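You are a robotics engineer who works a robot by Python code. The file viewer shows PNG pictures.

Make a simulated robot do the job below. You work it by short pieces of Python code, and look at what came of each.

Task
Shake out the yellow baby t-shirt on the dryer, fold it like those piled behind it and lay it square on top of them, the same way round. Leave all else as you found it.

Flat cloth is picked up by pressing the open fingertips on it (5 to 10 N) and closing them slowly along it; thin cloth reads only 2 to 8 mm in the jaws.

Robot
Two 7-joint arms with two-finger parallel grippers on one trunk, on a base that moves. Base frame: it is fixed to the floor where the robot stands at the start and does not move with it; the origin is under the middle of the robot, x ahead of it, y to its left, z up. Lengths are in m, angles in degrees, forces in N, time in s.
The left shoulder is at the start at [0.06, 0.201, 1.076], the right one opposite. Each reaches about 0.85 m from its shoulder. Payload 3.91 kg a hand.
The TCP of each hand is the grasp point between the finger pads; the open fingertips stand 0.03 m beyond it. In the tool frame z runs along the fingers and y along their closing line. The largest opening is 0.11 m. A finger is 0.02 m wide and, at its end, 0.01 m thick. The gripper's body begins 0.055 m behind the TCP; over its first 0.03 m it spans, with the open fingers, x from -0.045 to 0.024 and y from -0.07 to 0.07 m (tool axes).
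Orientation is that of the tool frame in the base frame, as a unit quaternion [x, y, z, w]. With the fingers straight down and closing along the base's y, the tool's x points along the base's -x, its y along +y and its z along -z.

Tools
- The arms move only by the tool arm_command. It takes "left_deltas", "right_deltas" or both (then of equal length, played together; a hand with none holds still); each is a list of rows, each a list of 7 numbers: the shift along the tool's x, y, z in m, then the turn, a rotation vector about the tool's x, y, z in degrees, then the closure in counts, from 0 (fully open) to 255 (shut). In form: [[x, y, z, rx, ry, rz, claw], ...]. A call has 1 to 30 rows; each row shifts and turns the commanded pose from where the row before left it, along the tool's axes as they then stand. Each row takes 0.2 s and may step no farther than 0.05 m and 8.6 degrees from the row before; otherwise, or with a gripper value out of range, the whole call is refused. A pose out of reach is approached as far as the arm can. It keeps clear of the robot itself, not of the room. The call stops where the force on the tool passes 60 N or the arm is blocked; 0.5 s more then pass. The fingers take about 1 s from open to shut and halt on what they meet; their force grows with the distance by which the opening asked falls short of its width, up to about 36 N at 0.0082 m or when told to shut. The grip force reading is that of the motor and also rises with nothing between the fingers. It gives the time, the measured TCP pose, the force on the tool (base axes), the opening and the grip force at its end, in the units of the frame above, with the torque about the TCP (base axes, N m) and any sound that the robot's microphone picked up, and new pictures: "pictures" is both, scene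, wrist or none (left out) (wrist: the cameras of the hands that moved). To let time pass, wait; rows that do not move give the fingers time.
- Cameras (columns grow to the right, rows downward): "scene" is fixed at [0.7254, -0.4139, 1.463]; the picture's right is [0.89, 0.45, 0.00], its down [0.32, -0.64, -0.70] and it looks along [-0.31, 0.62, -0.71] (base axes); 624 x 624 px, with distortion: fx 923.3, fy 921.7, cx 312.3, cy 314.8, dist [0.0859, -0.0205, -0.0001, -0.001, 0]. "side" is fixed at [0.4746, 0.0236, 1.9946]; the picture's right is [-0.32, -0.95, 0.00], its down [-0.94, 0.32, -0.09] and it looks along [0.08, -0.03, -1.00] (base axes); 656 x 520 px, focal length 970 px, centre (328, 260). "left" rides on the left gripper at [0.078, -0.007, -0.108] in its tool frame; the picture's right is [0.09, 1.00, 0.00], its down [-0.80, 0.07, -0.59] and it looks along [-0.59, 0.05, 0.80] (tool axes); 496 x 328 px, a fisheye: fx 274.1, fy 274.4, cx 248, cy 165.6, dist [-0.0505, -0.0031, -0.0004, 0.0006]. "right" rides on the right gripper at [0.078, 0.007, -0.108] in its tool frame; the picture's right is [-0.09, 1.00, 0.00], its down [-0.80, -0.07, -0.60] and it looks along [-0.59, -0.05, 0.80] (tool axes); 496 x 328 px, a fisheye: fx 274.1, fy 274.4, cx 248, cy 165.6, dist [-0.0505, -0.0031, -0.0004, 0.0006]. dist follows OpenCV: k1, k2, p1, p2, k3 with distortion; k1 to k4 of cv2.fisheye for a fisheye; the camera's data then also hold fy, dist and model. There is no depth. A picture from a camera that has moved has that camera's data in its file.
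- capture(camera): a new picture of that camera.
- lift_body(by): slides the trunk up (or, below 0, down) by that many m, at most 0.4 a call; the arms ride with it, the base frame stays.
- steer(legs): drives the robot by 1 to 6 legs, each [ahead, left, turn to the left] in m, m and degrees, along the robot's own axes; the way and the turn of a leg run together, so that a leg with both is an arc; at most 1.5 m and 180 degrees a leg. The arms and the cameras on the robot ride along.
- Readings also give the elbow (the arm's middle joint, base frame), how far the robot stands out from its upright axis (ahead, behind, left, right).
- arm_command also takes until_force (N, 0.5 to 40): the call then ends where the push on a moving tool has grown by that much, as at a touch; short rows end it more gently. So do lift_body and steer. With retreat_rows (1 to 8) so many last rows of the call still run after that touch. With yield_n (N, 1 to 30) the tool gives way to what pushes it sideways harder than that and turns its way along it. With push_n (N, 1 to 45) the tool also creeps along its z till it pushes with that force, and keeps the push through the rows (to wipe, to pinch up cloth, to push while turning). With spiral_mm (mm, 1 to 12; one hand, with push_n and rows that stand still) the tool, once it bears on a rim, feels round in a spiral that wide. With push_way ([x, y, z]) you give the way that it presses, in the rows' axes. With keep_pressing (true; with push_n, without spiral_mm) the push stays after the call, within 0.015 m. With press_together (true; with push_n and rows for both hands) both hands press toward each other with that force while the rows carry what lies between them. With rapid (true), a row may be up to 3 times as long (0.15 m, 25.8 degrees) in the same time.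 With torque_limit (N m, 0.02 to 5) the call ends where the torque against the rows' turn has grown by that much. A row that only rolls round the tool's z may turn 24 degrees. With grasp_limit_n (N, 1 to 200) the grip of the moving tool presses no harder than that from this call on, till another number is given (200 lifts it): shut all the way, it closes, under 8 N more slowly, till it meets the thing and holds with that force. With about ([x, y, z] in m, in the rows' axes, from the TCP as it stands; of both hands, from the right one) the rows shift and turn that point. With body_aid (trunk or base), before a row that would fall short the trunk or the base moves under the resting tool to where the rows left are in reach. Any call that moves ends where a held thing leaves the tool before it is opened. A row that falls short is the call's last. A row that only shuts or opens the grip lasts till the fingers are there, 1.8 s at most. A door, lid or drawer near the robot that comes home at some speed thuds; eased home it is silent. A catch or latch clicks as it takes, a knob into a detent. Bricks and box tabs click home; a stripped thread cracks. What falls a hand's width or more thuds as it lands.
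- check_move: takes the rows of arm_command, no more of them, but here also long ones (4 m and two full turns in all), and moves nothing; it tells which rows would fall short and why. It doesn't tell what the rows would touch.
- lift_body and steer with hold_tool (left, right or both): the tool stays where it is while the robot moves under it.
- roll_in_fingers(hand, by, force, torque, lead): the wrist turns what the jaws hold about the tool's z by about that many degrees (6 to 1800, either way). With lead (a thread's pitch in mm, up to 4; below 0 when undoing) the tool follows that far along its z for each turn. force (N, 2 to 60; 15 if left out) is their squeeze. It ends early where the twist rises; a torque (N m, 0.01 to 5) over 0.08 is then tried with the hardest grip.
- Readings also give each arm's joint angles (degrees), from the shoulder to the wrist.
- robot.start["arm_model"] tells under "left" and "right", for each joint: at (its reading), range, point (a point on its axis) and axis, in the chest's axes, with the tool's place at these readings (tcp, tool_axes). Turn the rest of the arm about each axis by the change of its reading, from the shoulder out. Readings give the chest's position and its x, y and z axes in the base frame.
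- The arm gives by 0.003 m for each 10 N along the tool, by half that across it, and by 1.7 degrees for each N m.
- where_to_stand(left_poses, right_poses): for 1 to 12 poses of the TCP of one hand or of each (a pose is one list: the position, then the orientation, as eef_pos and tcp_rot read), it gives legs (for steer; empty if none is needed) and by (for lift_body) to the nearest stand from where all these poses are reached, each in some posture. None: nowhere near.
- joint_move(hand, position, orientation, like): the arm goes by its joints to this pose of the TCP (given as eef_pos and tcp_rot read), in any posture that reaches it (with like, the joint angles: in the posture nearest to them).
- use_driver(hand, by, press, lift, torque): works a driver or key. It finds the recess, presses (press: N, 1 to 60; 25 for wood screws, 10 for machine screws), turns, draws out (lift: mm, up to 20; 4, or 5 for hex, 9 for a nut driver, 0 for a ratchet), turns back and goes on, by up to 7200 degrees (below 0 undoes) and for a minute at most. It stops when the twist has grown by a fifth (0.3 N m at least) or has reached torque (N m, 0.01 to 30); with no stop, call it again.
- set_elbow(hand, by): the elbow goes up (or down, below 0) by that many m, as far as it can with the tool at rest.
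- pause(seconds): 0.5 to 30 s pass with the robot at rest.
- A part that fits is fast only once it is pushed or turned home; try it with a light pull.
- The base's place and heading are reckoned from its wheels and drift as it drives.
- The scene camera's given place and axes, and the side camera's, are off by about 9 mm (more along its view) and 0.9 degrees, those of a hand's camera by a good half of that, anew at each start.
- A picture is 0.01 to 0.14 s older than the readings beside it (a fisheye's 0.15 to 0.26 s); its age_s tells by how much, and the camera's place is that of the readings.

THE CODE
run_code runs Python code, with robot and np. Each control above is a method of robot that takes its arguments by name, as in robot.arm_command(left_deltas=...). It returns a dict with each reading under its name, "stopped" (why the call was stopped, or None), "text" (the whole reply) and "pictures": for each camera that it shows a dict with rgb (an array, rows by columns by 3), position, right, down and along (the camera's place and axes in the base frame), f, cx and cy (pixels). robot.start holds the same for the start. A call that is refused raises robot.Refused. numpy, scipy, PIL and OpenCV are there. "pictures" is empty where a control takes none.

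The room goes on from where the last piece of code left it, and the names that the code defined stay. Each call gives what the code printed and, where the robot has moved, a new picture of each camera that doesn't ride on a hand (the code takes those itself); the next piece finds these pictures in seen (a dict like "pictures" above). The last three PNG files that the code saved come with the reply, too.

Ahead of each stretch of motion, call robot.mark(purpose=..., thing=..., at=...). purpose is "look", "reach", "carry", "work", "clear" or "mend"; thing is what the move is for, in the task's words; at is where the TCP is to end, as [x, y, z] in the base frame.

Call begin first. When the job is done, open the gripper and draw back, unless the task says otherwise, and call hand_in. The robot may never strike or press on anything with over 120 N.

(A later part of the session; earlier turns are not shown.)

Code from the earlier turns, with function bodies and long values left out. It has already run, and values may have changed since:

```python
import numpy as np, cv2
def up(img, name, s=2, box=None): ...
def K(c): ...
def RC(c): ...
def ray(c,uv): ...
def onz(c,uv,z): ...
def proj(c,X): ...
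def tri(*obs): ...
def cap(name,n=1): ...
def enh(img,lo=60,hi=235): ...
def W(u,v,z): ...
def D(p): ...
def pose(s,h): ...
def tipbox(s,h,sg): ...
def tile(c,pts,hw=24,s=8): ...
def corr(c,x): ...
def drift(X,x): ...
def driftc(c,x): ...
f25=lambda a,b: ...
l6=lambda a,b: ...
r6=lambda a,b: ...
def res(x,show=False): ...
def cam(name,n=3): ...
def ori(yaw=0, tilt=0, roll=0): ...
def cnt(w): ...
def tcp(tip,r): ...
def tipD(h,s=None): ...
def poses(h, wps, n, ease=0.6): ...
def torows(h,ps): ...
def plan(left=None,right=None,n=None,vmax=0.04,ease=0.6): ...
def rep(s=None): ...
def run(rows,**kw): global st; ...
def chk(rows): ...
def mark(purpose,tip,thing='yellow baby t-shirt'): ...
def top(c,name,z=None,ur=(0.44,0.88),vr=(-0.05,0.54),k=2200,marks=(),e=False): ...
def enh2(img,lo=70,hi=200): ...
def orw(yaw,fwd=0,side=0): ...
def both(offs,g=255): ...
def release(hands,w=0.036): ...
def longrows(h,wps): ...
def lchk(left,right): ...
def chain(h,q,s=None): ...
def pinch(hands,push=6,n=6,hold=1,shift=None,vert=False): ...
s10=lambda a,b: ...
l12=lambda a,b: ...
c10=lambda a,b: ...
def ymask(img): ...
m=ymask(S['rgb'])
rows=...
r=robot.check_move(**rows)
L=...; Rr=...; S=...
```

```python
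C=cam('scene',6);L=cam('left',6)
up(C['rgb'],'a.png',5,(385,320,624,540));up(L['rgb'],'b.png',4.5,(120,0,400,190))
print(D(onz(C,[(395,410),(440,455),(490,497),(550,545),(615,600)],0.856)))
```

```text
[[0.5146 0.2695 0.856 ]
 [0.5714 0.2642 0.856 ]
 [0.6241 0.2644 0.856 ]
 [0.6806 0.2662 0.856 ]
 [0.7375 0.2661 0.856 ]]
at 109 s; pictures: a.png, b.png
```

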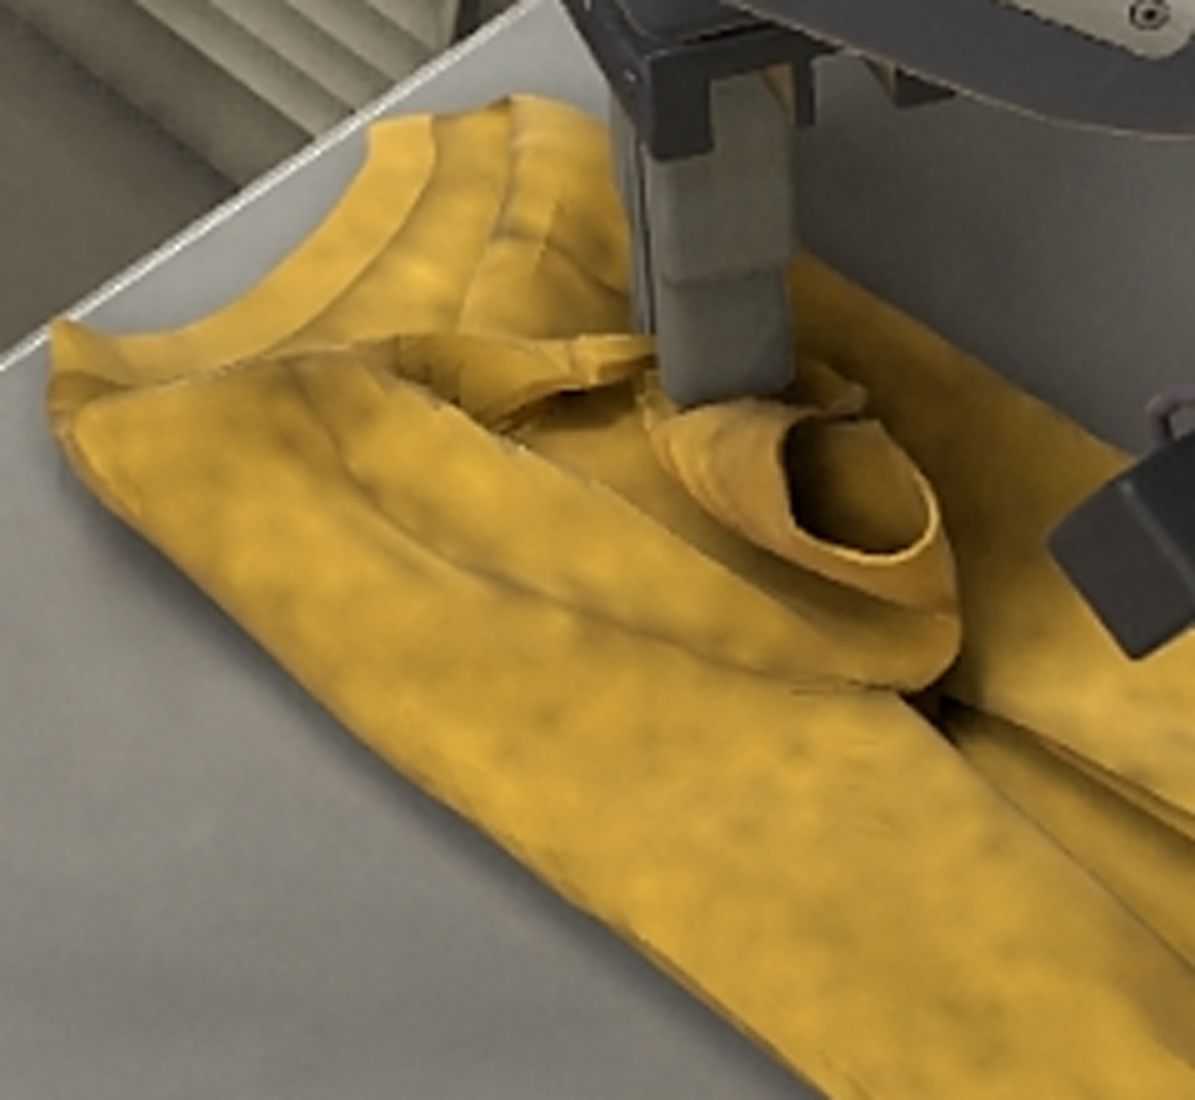

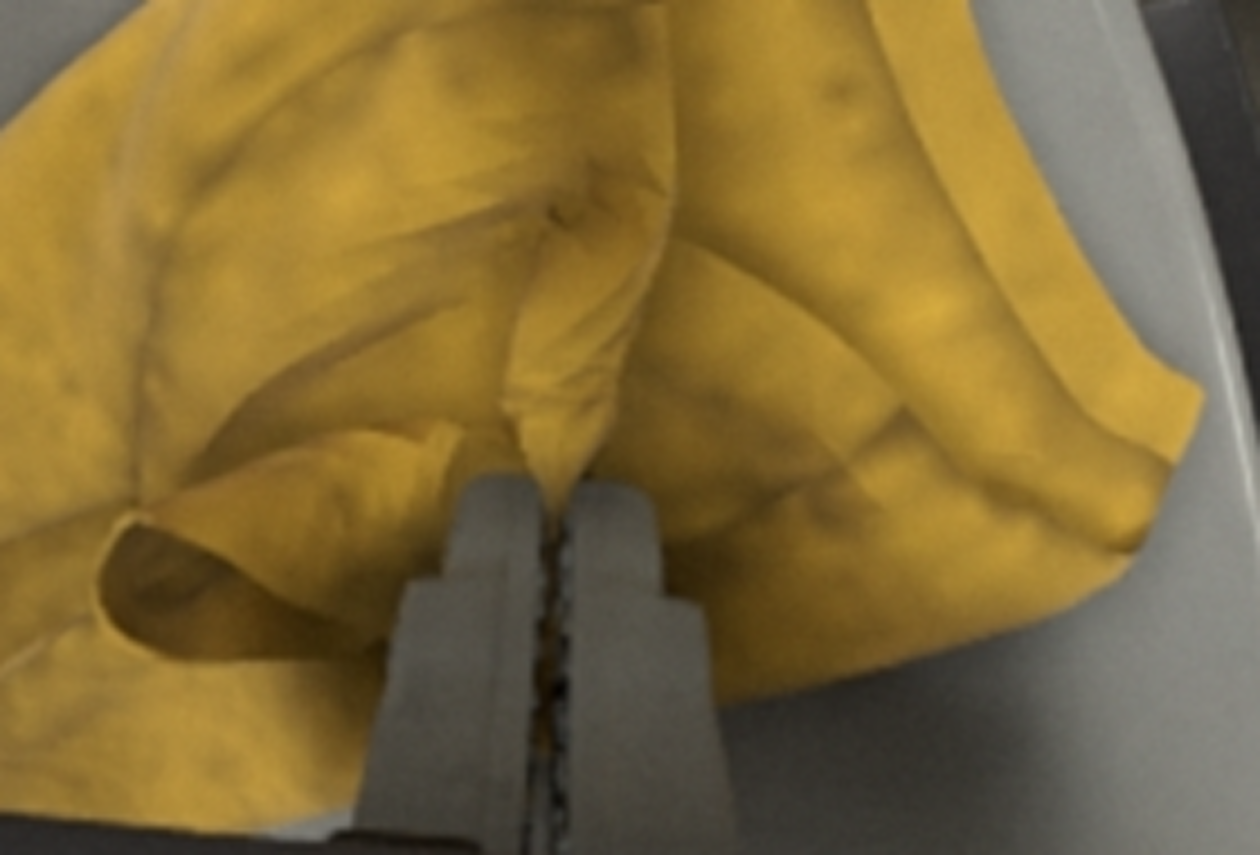

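```python
mark('clear',(0.585,0.36,0.92))
release(['left','right'],0.018)
g=cnt(0.018)
rows=plan(left=[((0.584,0.368,0.895),orw(52,14,-2),g,0.45),((0.585,0.355,0.935),orw(15,8,-14),g,1)],
          right=[((0.824,0.308,0.885),orw(2,31,-6),g,0.45),((0.82,0.275,0.905),orw(2,22,18),cnt(0.038),1)],vmax=0.03)
r=robot.check_move(**rows);print(len(rows['left_deltas']),r['text'])
if 'every row is in reach' in r['text']:
    run(rows)
    L=cam('left',3);up(L['rgb'],'b.png',2.5);Rr=cam('right',3);up(Rr['rgb'],'c.png',2)
    S=cam('side',3);top(S,'a.png',z=0.858,vr=(0.0,0.58))
```

```text
t 110.2 stopped None
left tip [0.5798 0.3566 0.8731] open 0.018 grip 0.0 F [0.3 0.1 0.1] q [-24.0, 37.1, -17.6, 114.0, -33.9, 21.4, 97.0] elb [0.35 0.43 1.36]
right tip [0.8306 0.2977 0.8628] open 0.0178 grip 0.1 F [ 0.  -0.5  0.4] q [-29.7, 87.1, -1.6, 30.4, -48.6, 54.8, 47.7] elb [0.46 0.16 1.15]
["left joints allow a turn about the tool's z of: [300.0, -160.0]", "right joints allow a turn about the tool's z of: [130.0, -220.0]"]
11 every row is in reach
t 112.9 stopped None
left tip [0.5846 0.3546 0.9345] open 0.018 grip 0.1 F [ 0.7 -0.1 -0.2] q [6.4, 28.7, 13.8, 106.2, -20.9, 39.6, 35.0] elb [0.33 0.53 1.35]
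right tip [0.8203 0.2753 0.9058] open 0.0378 grip 0.1 F [ 0.3 -0.8  0.1] q [-12.6, 72.2, 17.9, 45.4, -33.1, 45.9, 28.4] elb [0.48 0.04 1.2 ]
["left joints allow a turn about the tool's z of: [240.0, -200.0]", "right joints allow a turn about the tool's z of: [160.0, -210.0]"]
at 113 s; pictures: scene, side, b.png, c.png, a.png
```

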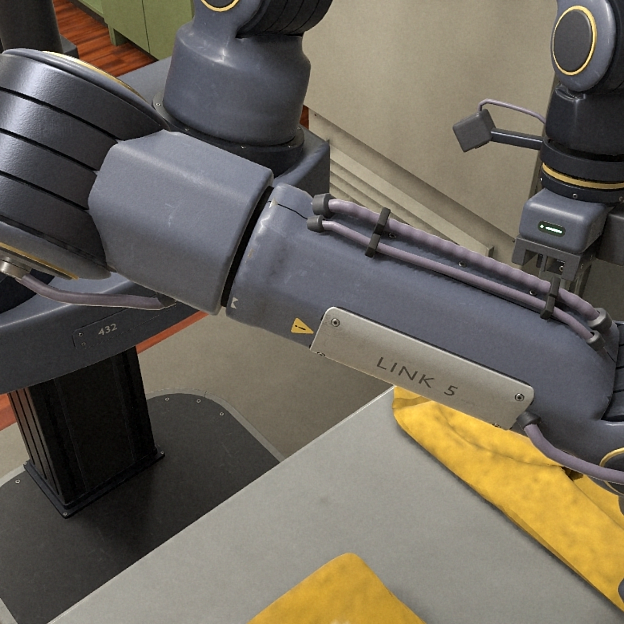

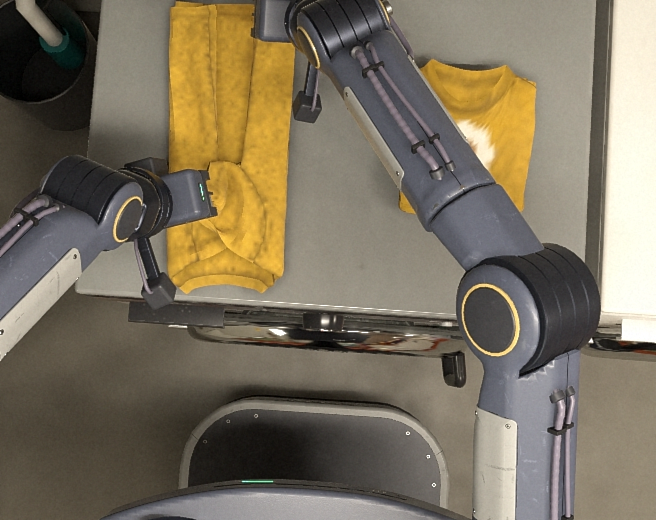

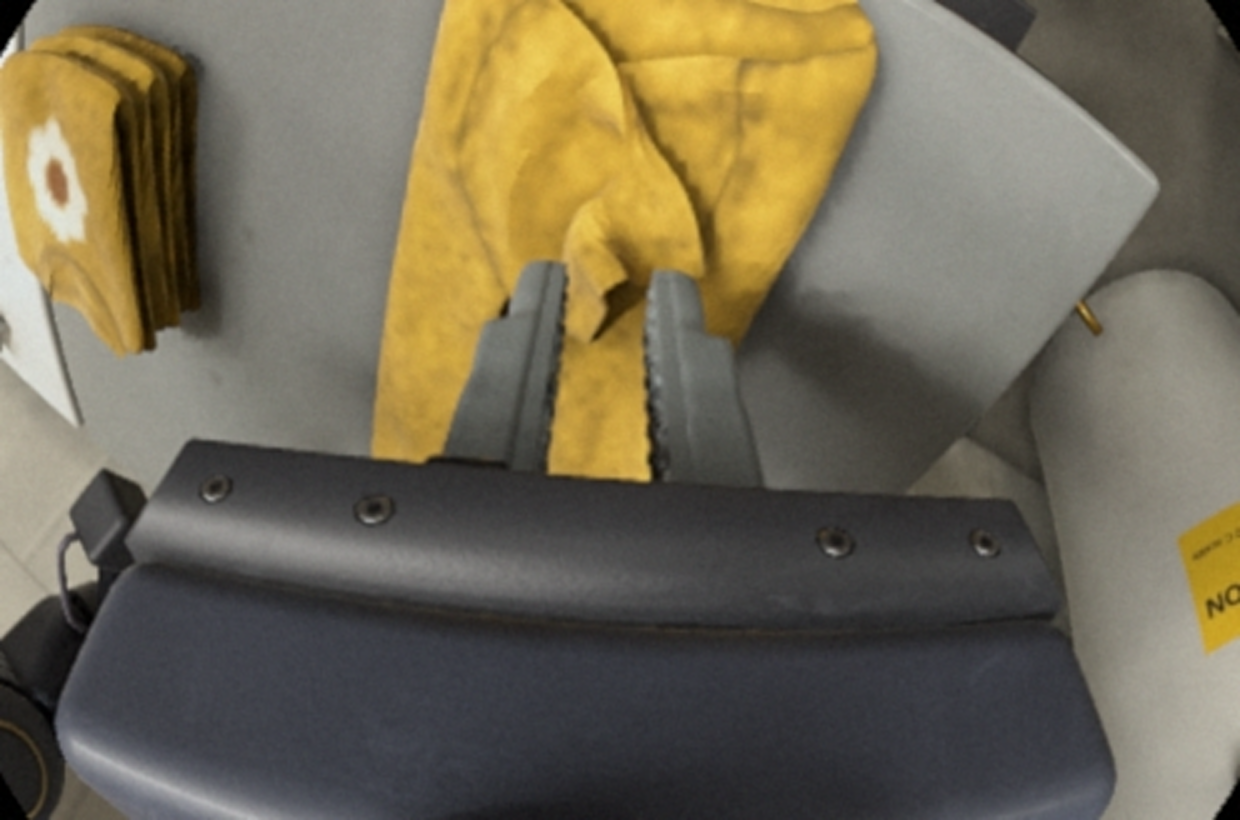

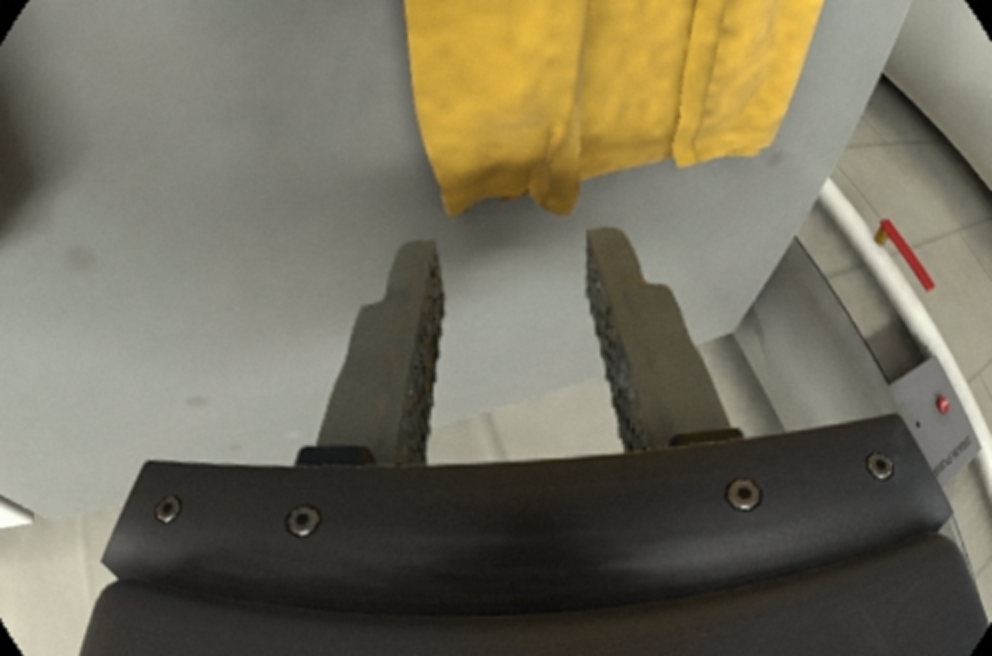

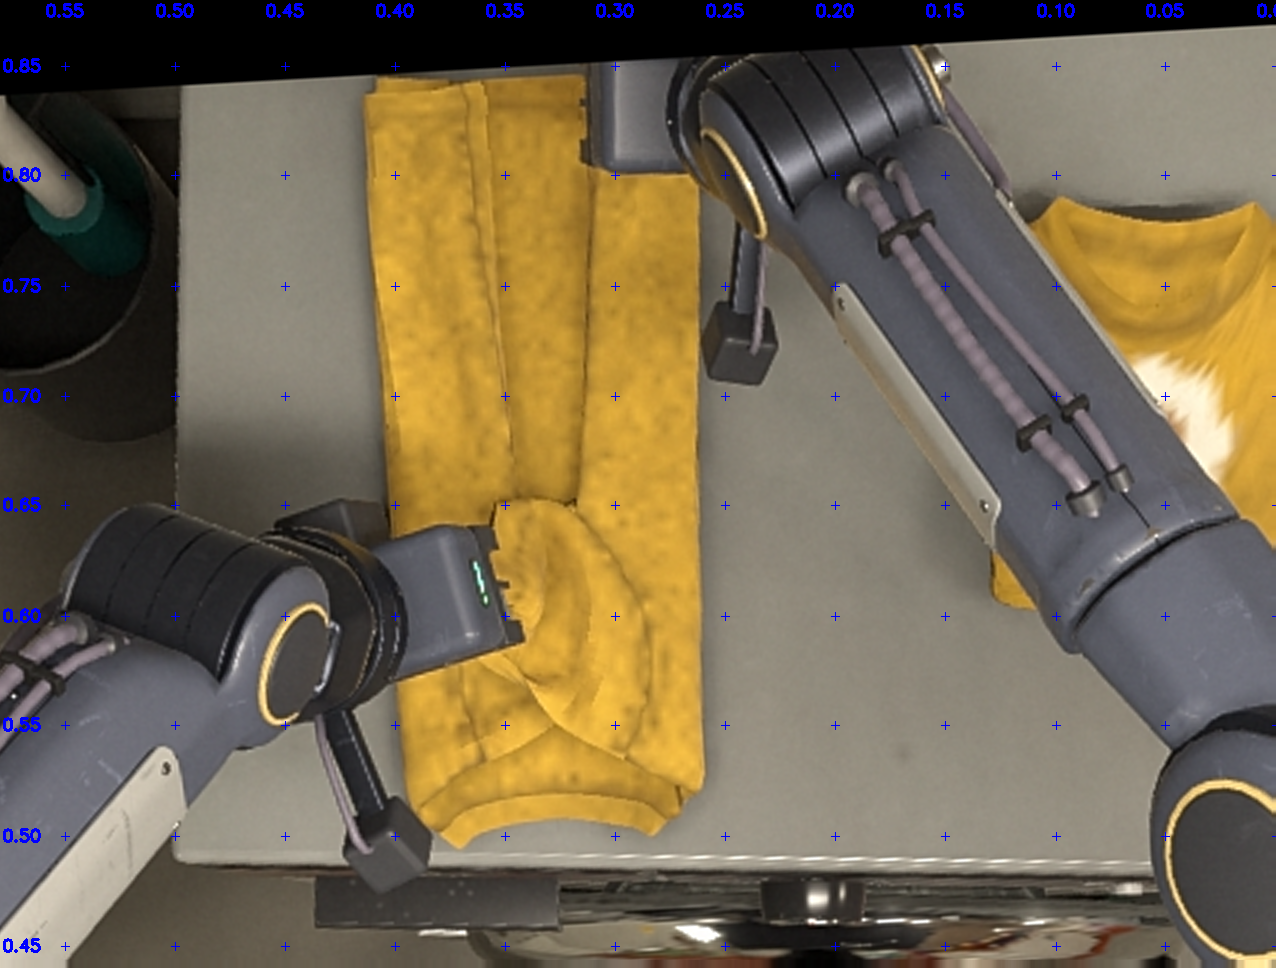

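```python
b=D(onz(Rr,[(450/2,215/2),(425/2,150/2),(410/2,60/2),(500/2,198/2),(770/2,150/2)],0.858));print(b)
def pair(u,z,c,sep,f,s): return ((u-0.002,c+sep/2,z),orw(1.5,f,-s),255),((u+0.002,c-sep/2,z),orw(1.5,f,s),255)
seq=[pair(0.80,0.90,0.3375,0.15,22,18),pair(0.828,0.858,0.3375,0.137,22,18),pair(0.828,0.858,0.3375,0.121,22,18),pair(0.74,0.955,0.335,0.121,30,18),pair(0.60,0.935,0.331,0.121,42,18),pair(0.538,0.874,0.3285,0.121,50,18)]
t=lchk([s[0] for s in seq],[s[1] for s in seq])
```

```text
[[0.8478 0.2709 0.858 ]
 [0.8159 0.2642 0.858 ]
 [0.7824 0.2622 0.858 ]
 [0.8451 0.2895 0.858 ]
 [0.8447 0.4203 0.858 ]]
every row is in reach
at 113 s; pictures: scene, side
```

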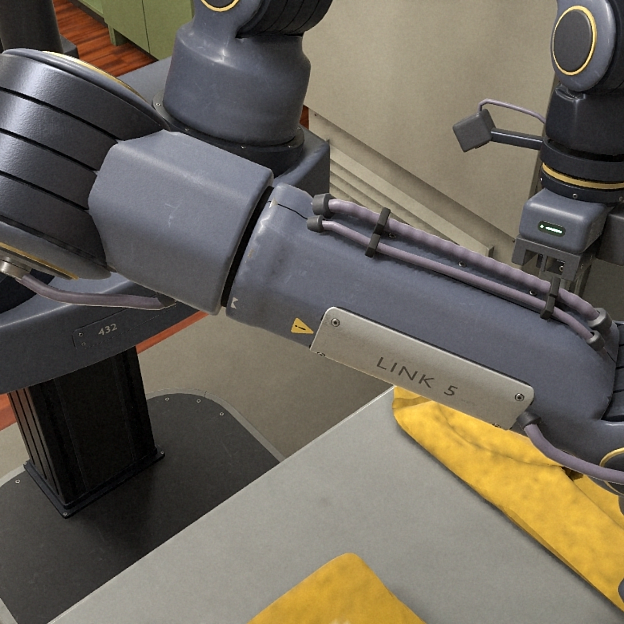

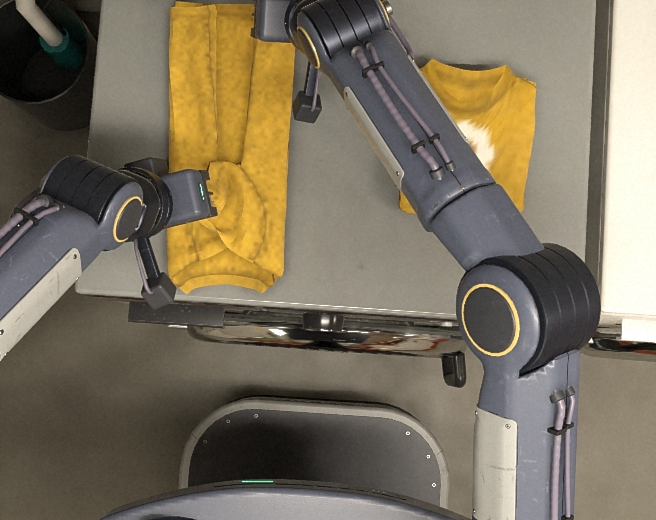

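```python
g=cnt(0.038)
rows=plan(left=[((0.72,0.40,0.925),orw(6,16,-16),g,0.5),((0.812,0.408,0.89),orw(1.5,21,-16),g,0.85),((0.826,0.407,0.863),orw(1.5,21,-16),g,1)],
          right=[((0.822,0.273,0.90),orw(1.5,21,16),g,0.5),((0.826,0.272,0.885),orw(1.5,21,16),g,0.85),((0.830,0.272,0.863),orw(1.5,21,16),g,1)],vmax=0.04)
r=robot.check_move(**rows);print(len(rows['left_deltas']),r['text'])
if 'every row is in reach' in r['text']:
    mark('reach',(0.826,0.407,0.858))
    run(rows)
    L=cam('left',3);up(L['rgb'],'b.png',2);Rr=cam('right',3);up(Rr['rgb'],'c.png',2)
```

```text
10 every row is in reach
t 115.4 stopped None
left tip [0.8256 0.4071 0.8631] open 0.038 grip 0.0 F [ 0.3 -0.3 -0.3] q [13.4, 62.5, 18.1, 55.3, -24.5, 43.9, 5.0] elb [0.46 0.53 1.2 ]
right tip [0.8299 0.2716 0.8625] open 0.0378 grip 0.0 F [ 0.2 -0.6  0.4] q [-13.0, 78.6, 16.3, 38.6, -33.3, 47.6, 27.6] elb [0.49 0.06 1.16]
["left joints allow a turn about the tool's z of: [190.0, -200.0]", "right joints allow a turn about the tool's z of: [160.0, -200.0]"]
at 115 s; pictures: scene, side, b.png, c.png
```

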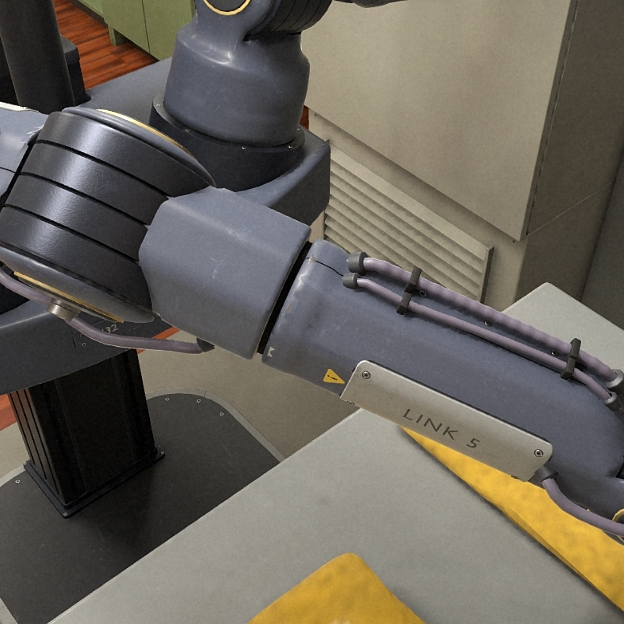

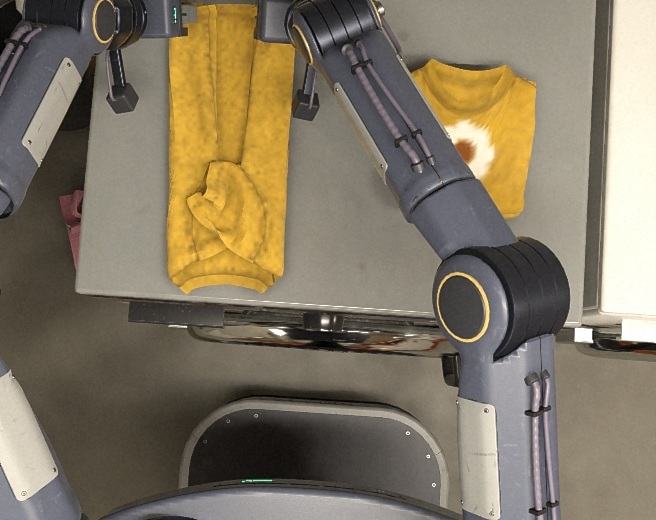

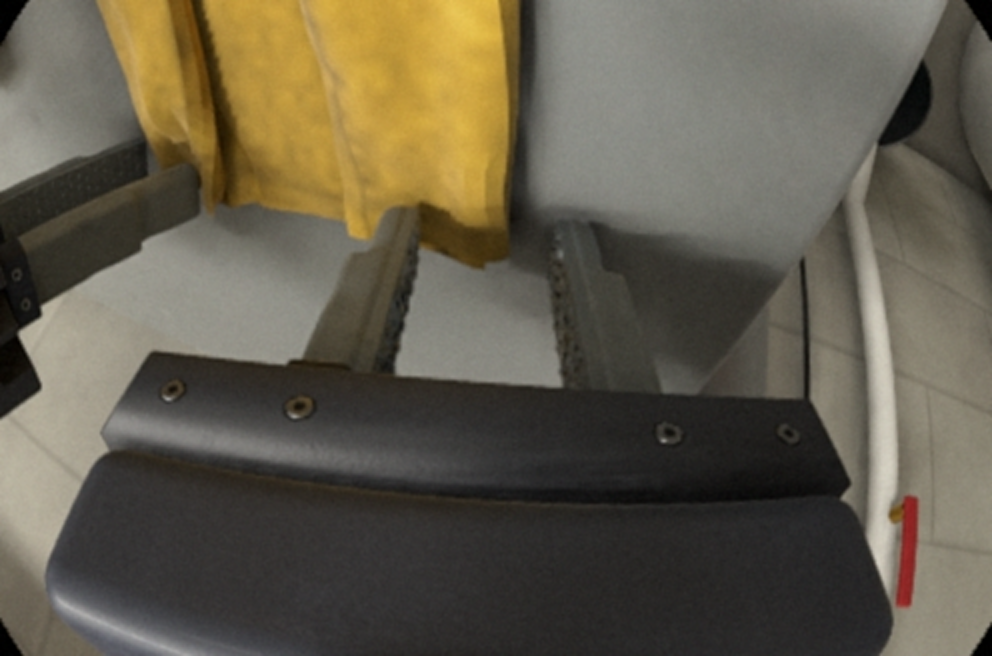

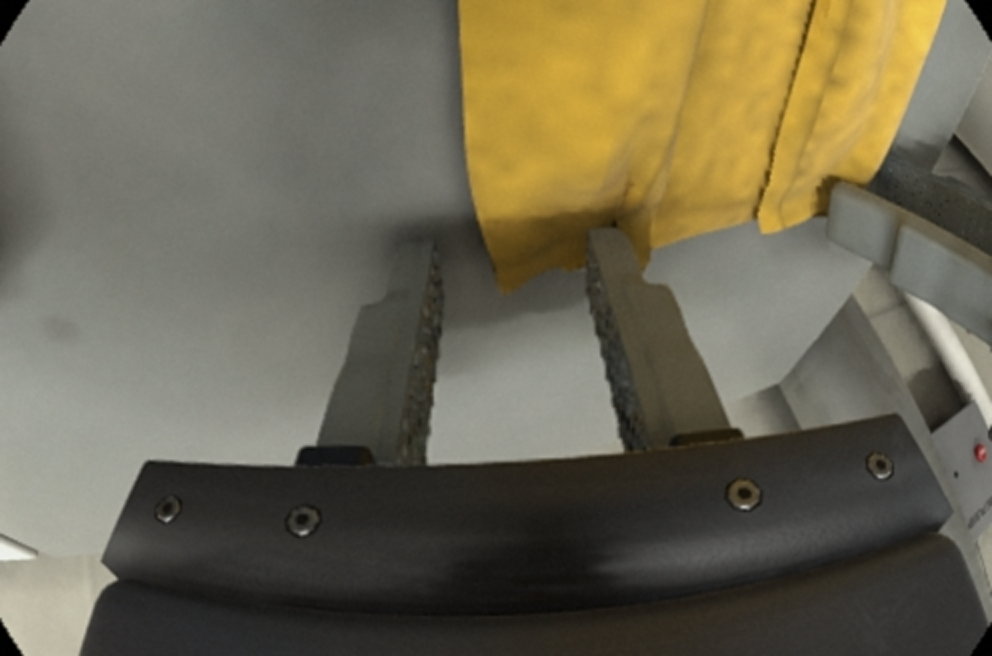

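```python
pinch(['left','right'],shift={'left':(0,-0.007,-0.003),'right':(0,0.007,-0.003)},n=7)
L=cam('left',3);up(L['rgb'],'b.png',2);Rr=cam('right',3);up(Rr['rgb'],'c.png',2)
```

```text
t 117.5 stopped None
left tip [0.8283 0.3994 0.8565] open 0.0032 grip 35.6 F [-0.5  2.3  5.7] q [13.0, 63.9, 18.1, 54.5, -24.4, 43.1, 5.0] elb [0.46 0.53 1.19]
right tip [0.8314 0.279  0.8559] open 0.0022 grip 36.3 F [-2.2 -3.7  4.2] q [-13.7, 80.6, 16.2, 36.1, -33.1, 48.0, 27.6] elb [0.49 0.06 1.15]
["left joints allow a turn about the tool's z of: [190.0, -190.0]", "right joints allow a turn about the tool's z of: [160.0, -200.0]"]
at 118 s; pictures: scene, side, b.png, c.png
```

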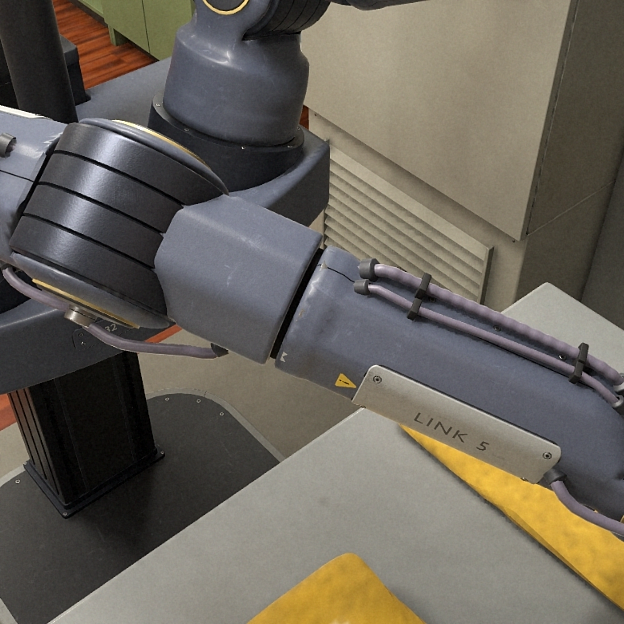

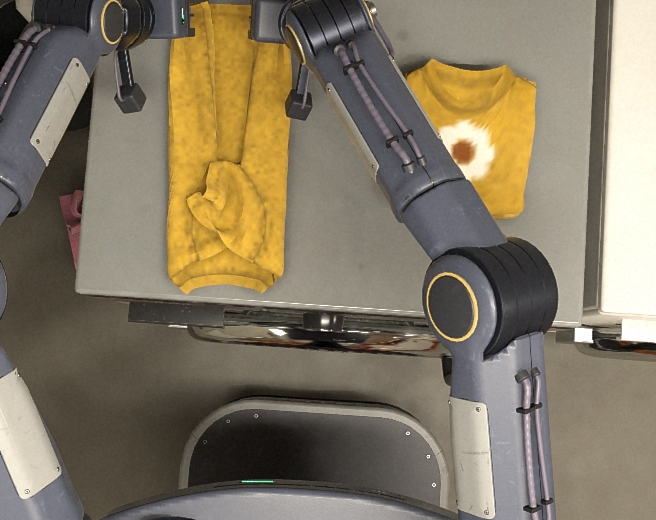

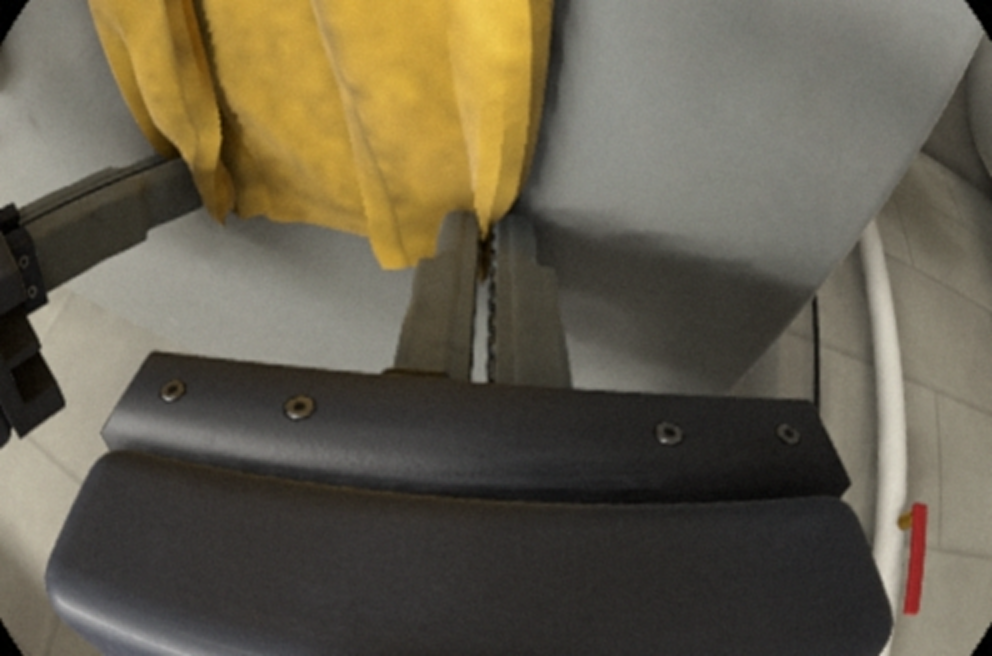

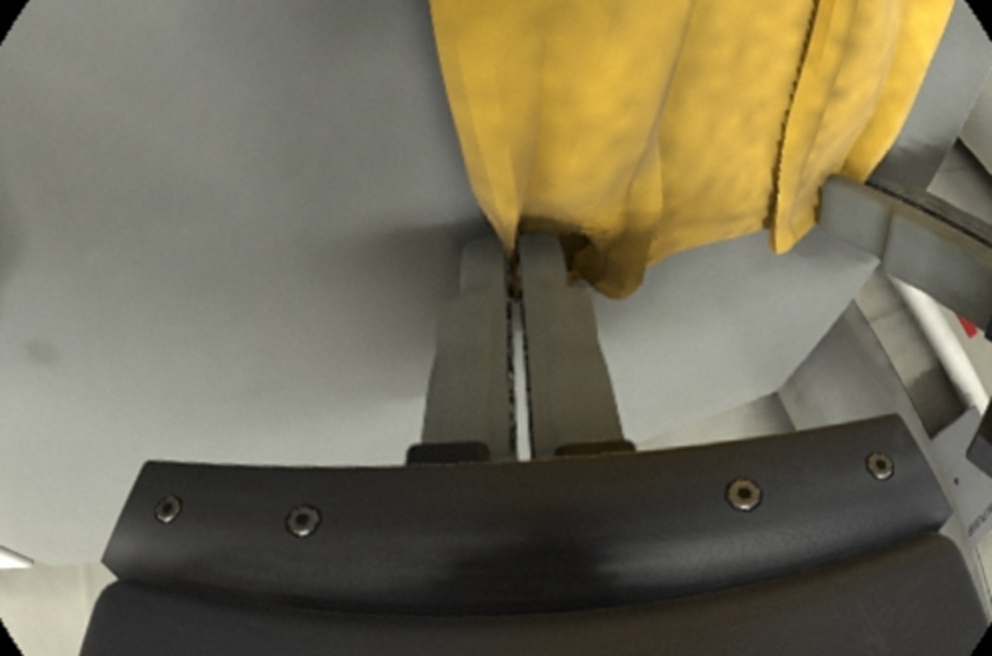

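```python
def pair(u,z,c,sep,f,s,yaw=1.5,t=None):
    a=((u-0.0016,c+sep/2,z),orw(yaw,f,-s),255); b=((u+0.0016,c-sep/2,z),orw(yaw,f,s),255)
    return (a+(t,),b+(t,)) if t else (a,b)
seq=[pair(0.822,0.882,0.339,0.1205,24,16),pair(0.785,0.925,0.338,0.1205,30,16),pair(0.73,0.957,0.336,0.1205,36,16),pair(0.665,0.963,0.334,0.1205,42,16),pair(0.60,0.937,0.3315,0.1205,48,16),pair(0.56,0.90,0.3295,0.1205,52,16)]
rows=plan(left=[s[0] for s in seq],right=[s[1] for s in seq],vmax=0.028,ease=0.5)
r=robot.check_move(**rows);print(len(rows['left_deltas']),r['text'])
if 'every row is in reach' in r['text']:
    mark('work',(0.56,0.27,0.90))
    run(rows)
    L=cam('left',3);up(L['rgb'],'b.png',2);Rr=cam('right',3);up(Rr['rgb'],'c.png',2)
    S=cam('side',3);top(S,'a.png',z=0.865,vr=(0.15,0.5),ur=(0.44,0.74),k=3400)
```

```text
16 every row is in reach
t 121.7 stopped None
left tip [0.5587 0.3872 0.8992] open 0.0032 grip 35.9 F [ 0.6 -0.1  0.1] q [-4.9, 33.7, -17.5, 141.7, -19.6, -47.8, 7.5] elb [0.35 0.49 1.34]
right tip [0.5615 0.2705 0.8983] open 0.0022 grip 36.0 F [-0.2 -0.4 -0.3] q [-90.1, 80.2, -57.5, 125.9, -11.8, -32.4, 81.1] elb [0.17 0.3  1.24]
["left joints allow a turn about the tool's z of: [150.0, -300.0]", "right joints allow a turn about the tool's z of: [270.0, -20.0]"]
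at 122 s; pictures: scene, side, b.png, c.png, a.png
```

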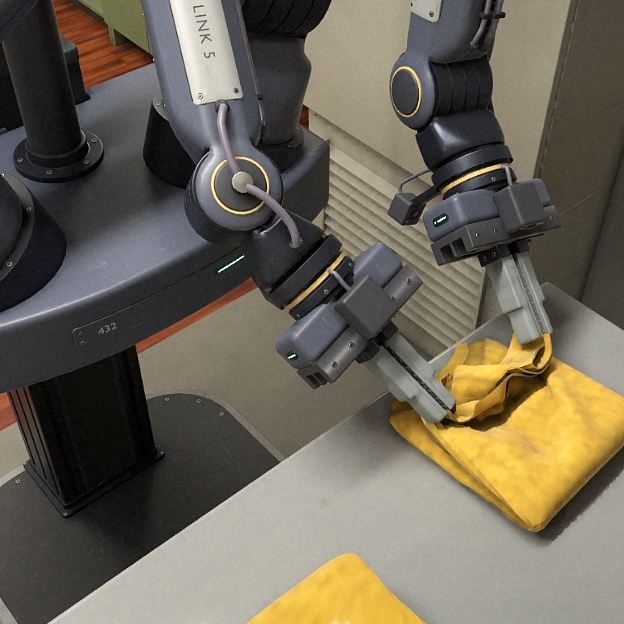

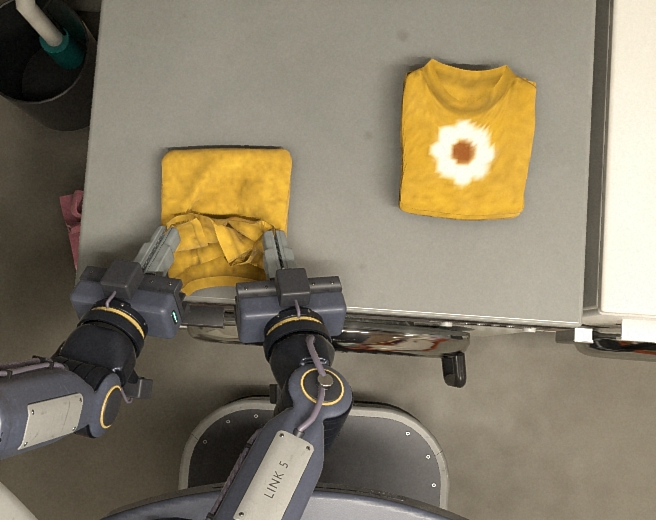

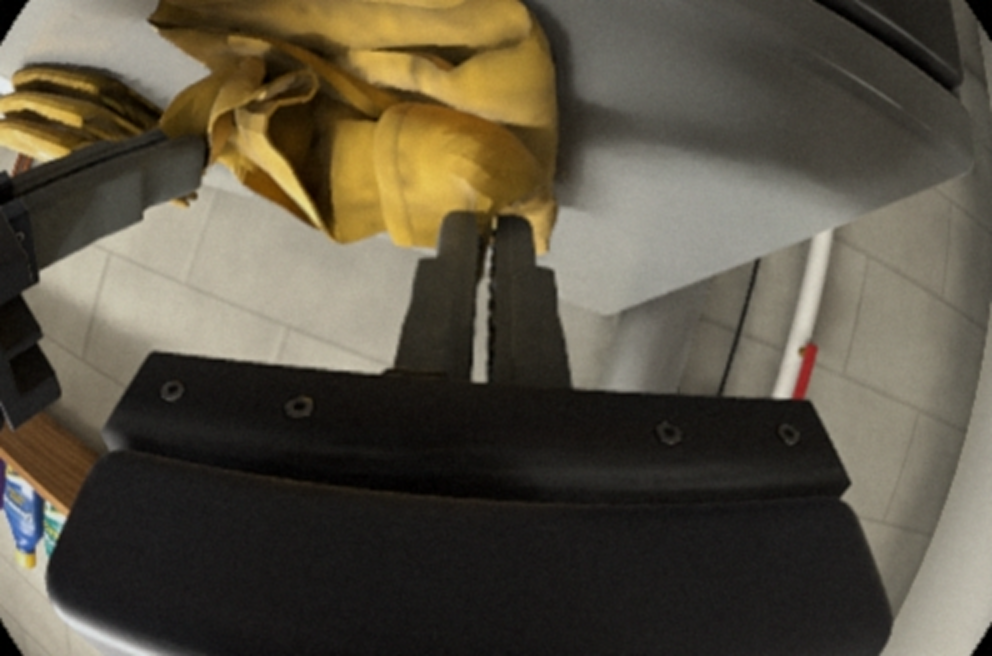

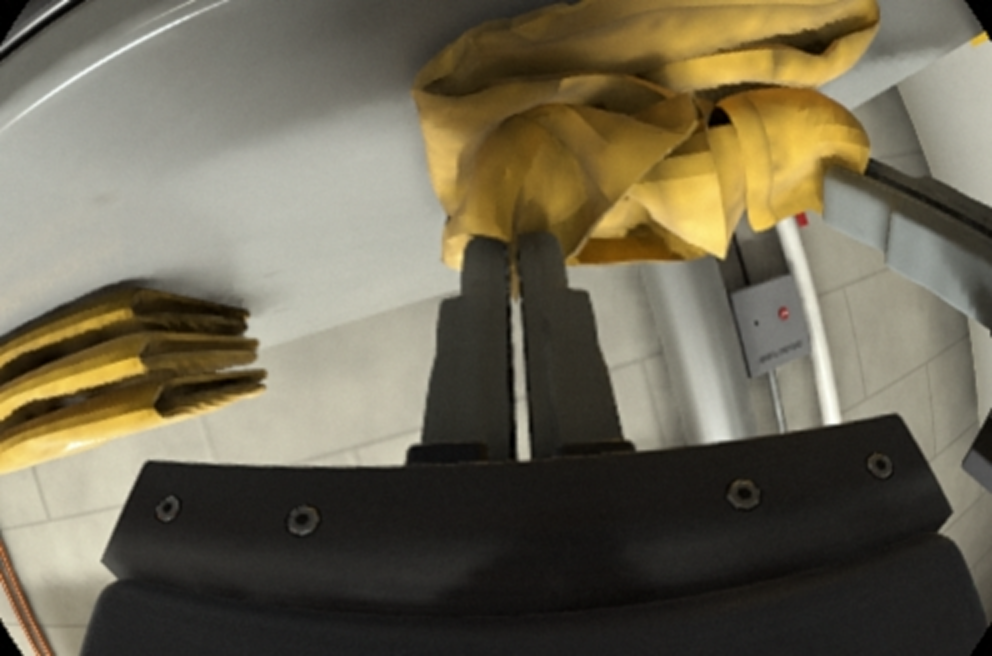

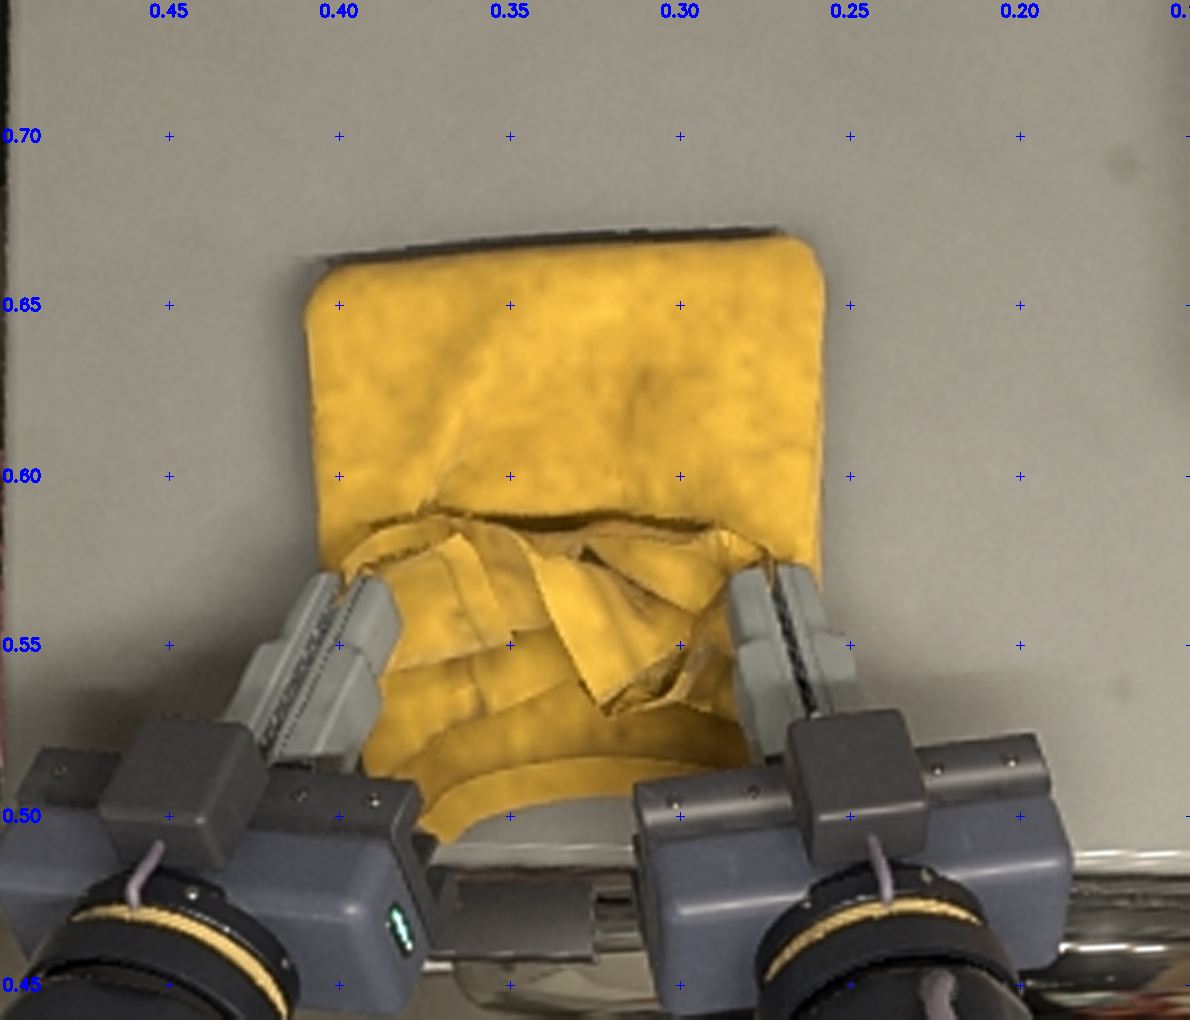

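```python
def pair2(u,z,c,sep,f,s,y,yaw=2):
    return ((u-0.002,c+sep/2,z),orw(yaw-y,f,-s),255),((u+0.002,c-sep/2,z),orw(yaw+y,f,s),255)
seq=[pair2(0.553,0.897,0.329,0.123,38,17,20),pair2(0.541,0.887,0.3285,0.128,26,18,55),pair2(0.528,0.875,0.3285,0.133,18,18,88)]
rows=plan(left=[s[0] for s in seq],right=[s[1] for s in seq],vmax=0.02,ease=0.3)
r=robot.check_move(**rows);print(len(rows['left_deltas']),r['text'])
C=cam('scene',5);up(C['rgb'],'a.png',5,(380,310,624,545))
```

```text
13 every row is in reach
at 122 s; pictures: scene, side, a.png
```

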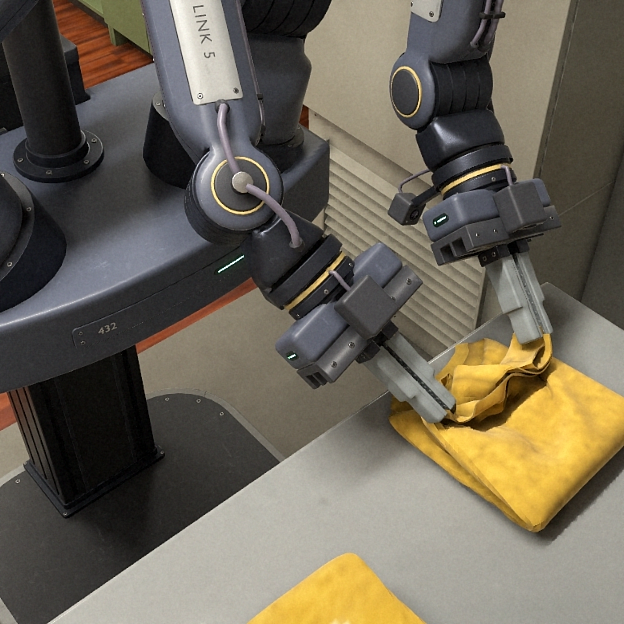

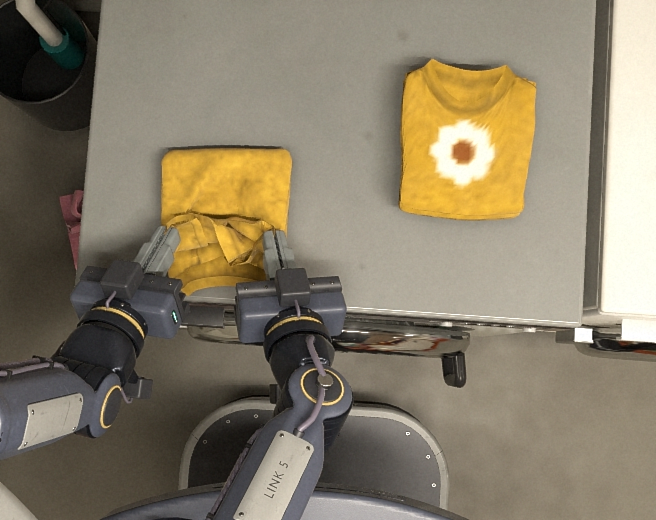

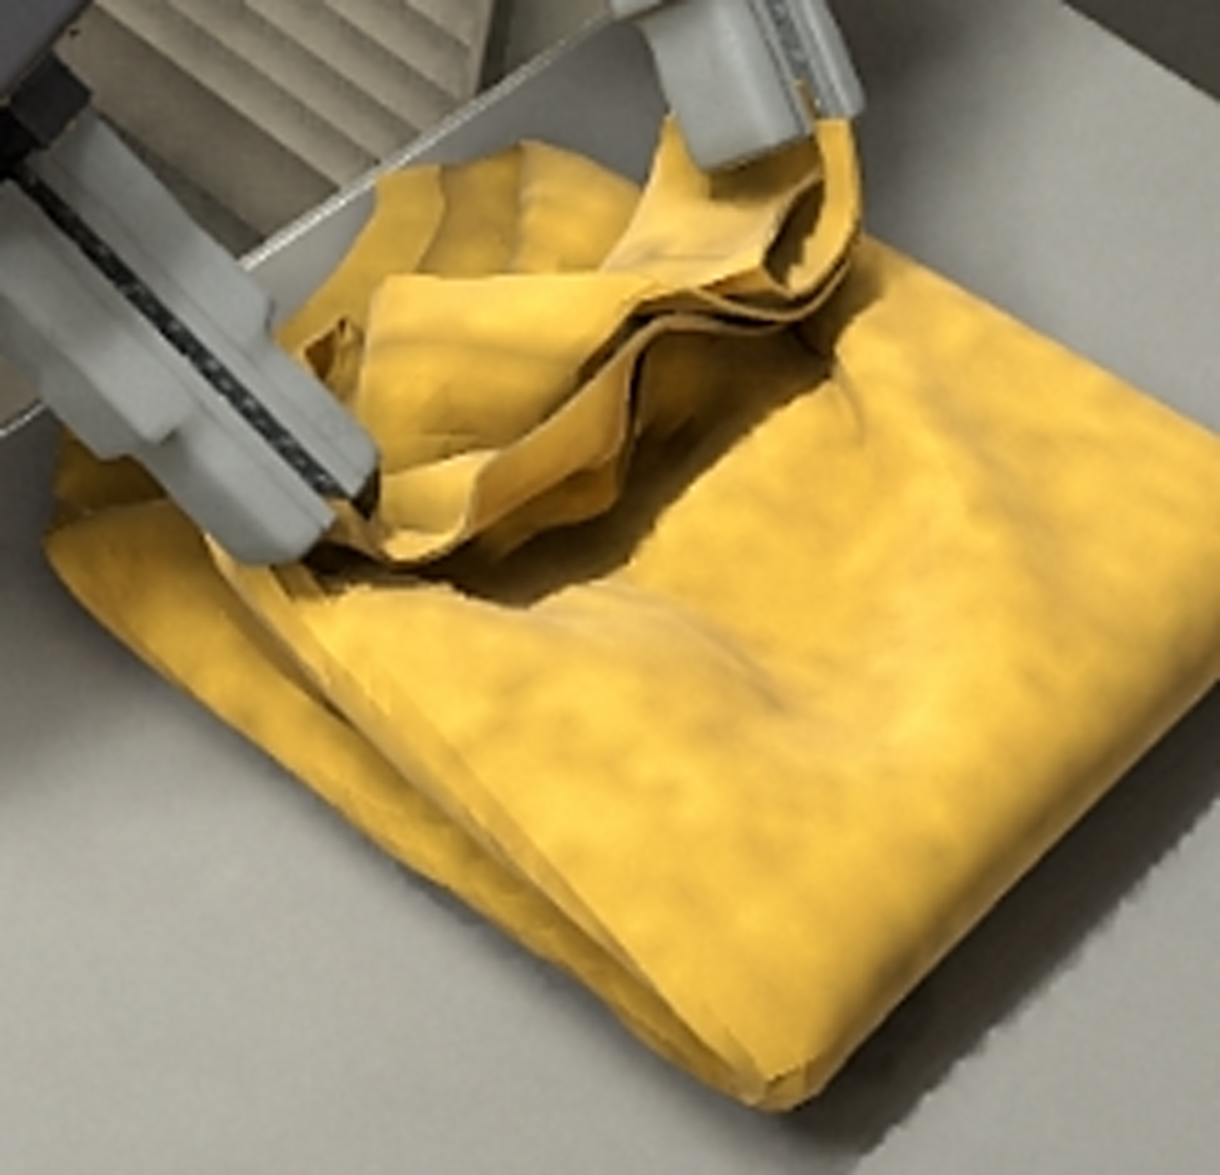

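```python
mark('work',(0.53,0.262,0.875))
run(rows)
L=cam('left',3);up(L['rgb'],'b.png',2);Rr=cam('right',3);up(Rr['rgb'],'c.png',2)
S=cam('side',3);top(S,'a.png',z=0.865,vr=(0.15,0.5),ur=(0.44,0.74),k=3400)
```

```text
t 124.8 stopped None
left tip [0.5258 0.3942 0.8751] open 0.0032 grip 35.8 F [ 0.8 -1.5  0.2] q [43.8, 31.9, 41.6, 126.8, -64.3, 21.1, -38.9] elb [0.3  0.63 1.3 ]
right tip [0.5295 0.2623 0.8746] open 0.0022 grip 36.2 F [0.2 0.8 0.2] q [-71.8, 61.3, -53.3, 116.1, -92.4, -31.8, 47.9] elb [0.26 0.22 1.32]
["left joints allow a turn about the tool's z of: [140.0, -330.0]", "right joints allow a turn about the tool's z of: [120.0, -270.0]"]
at 125 s; pictures: scene, side, b.png, c.png, a.png
```

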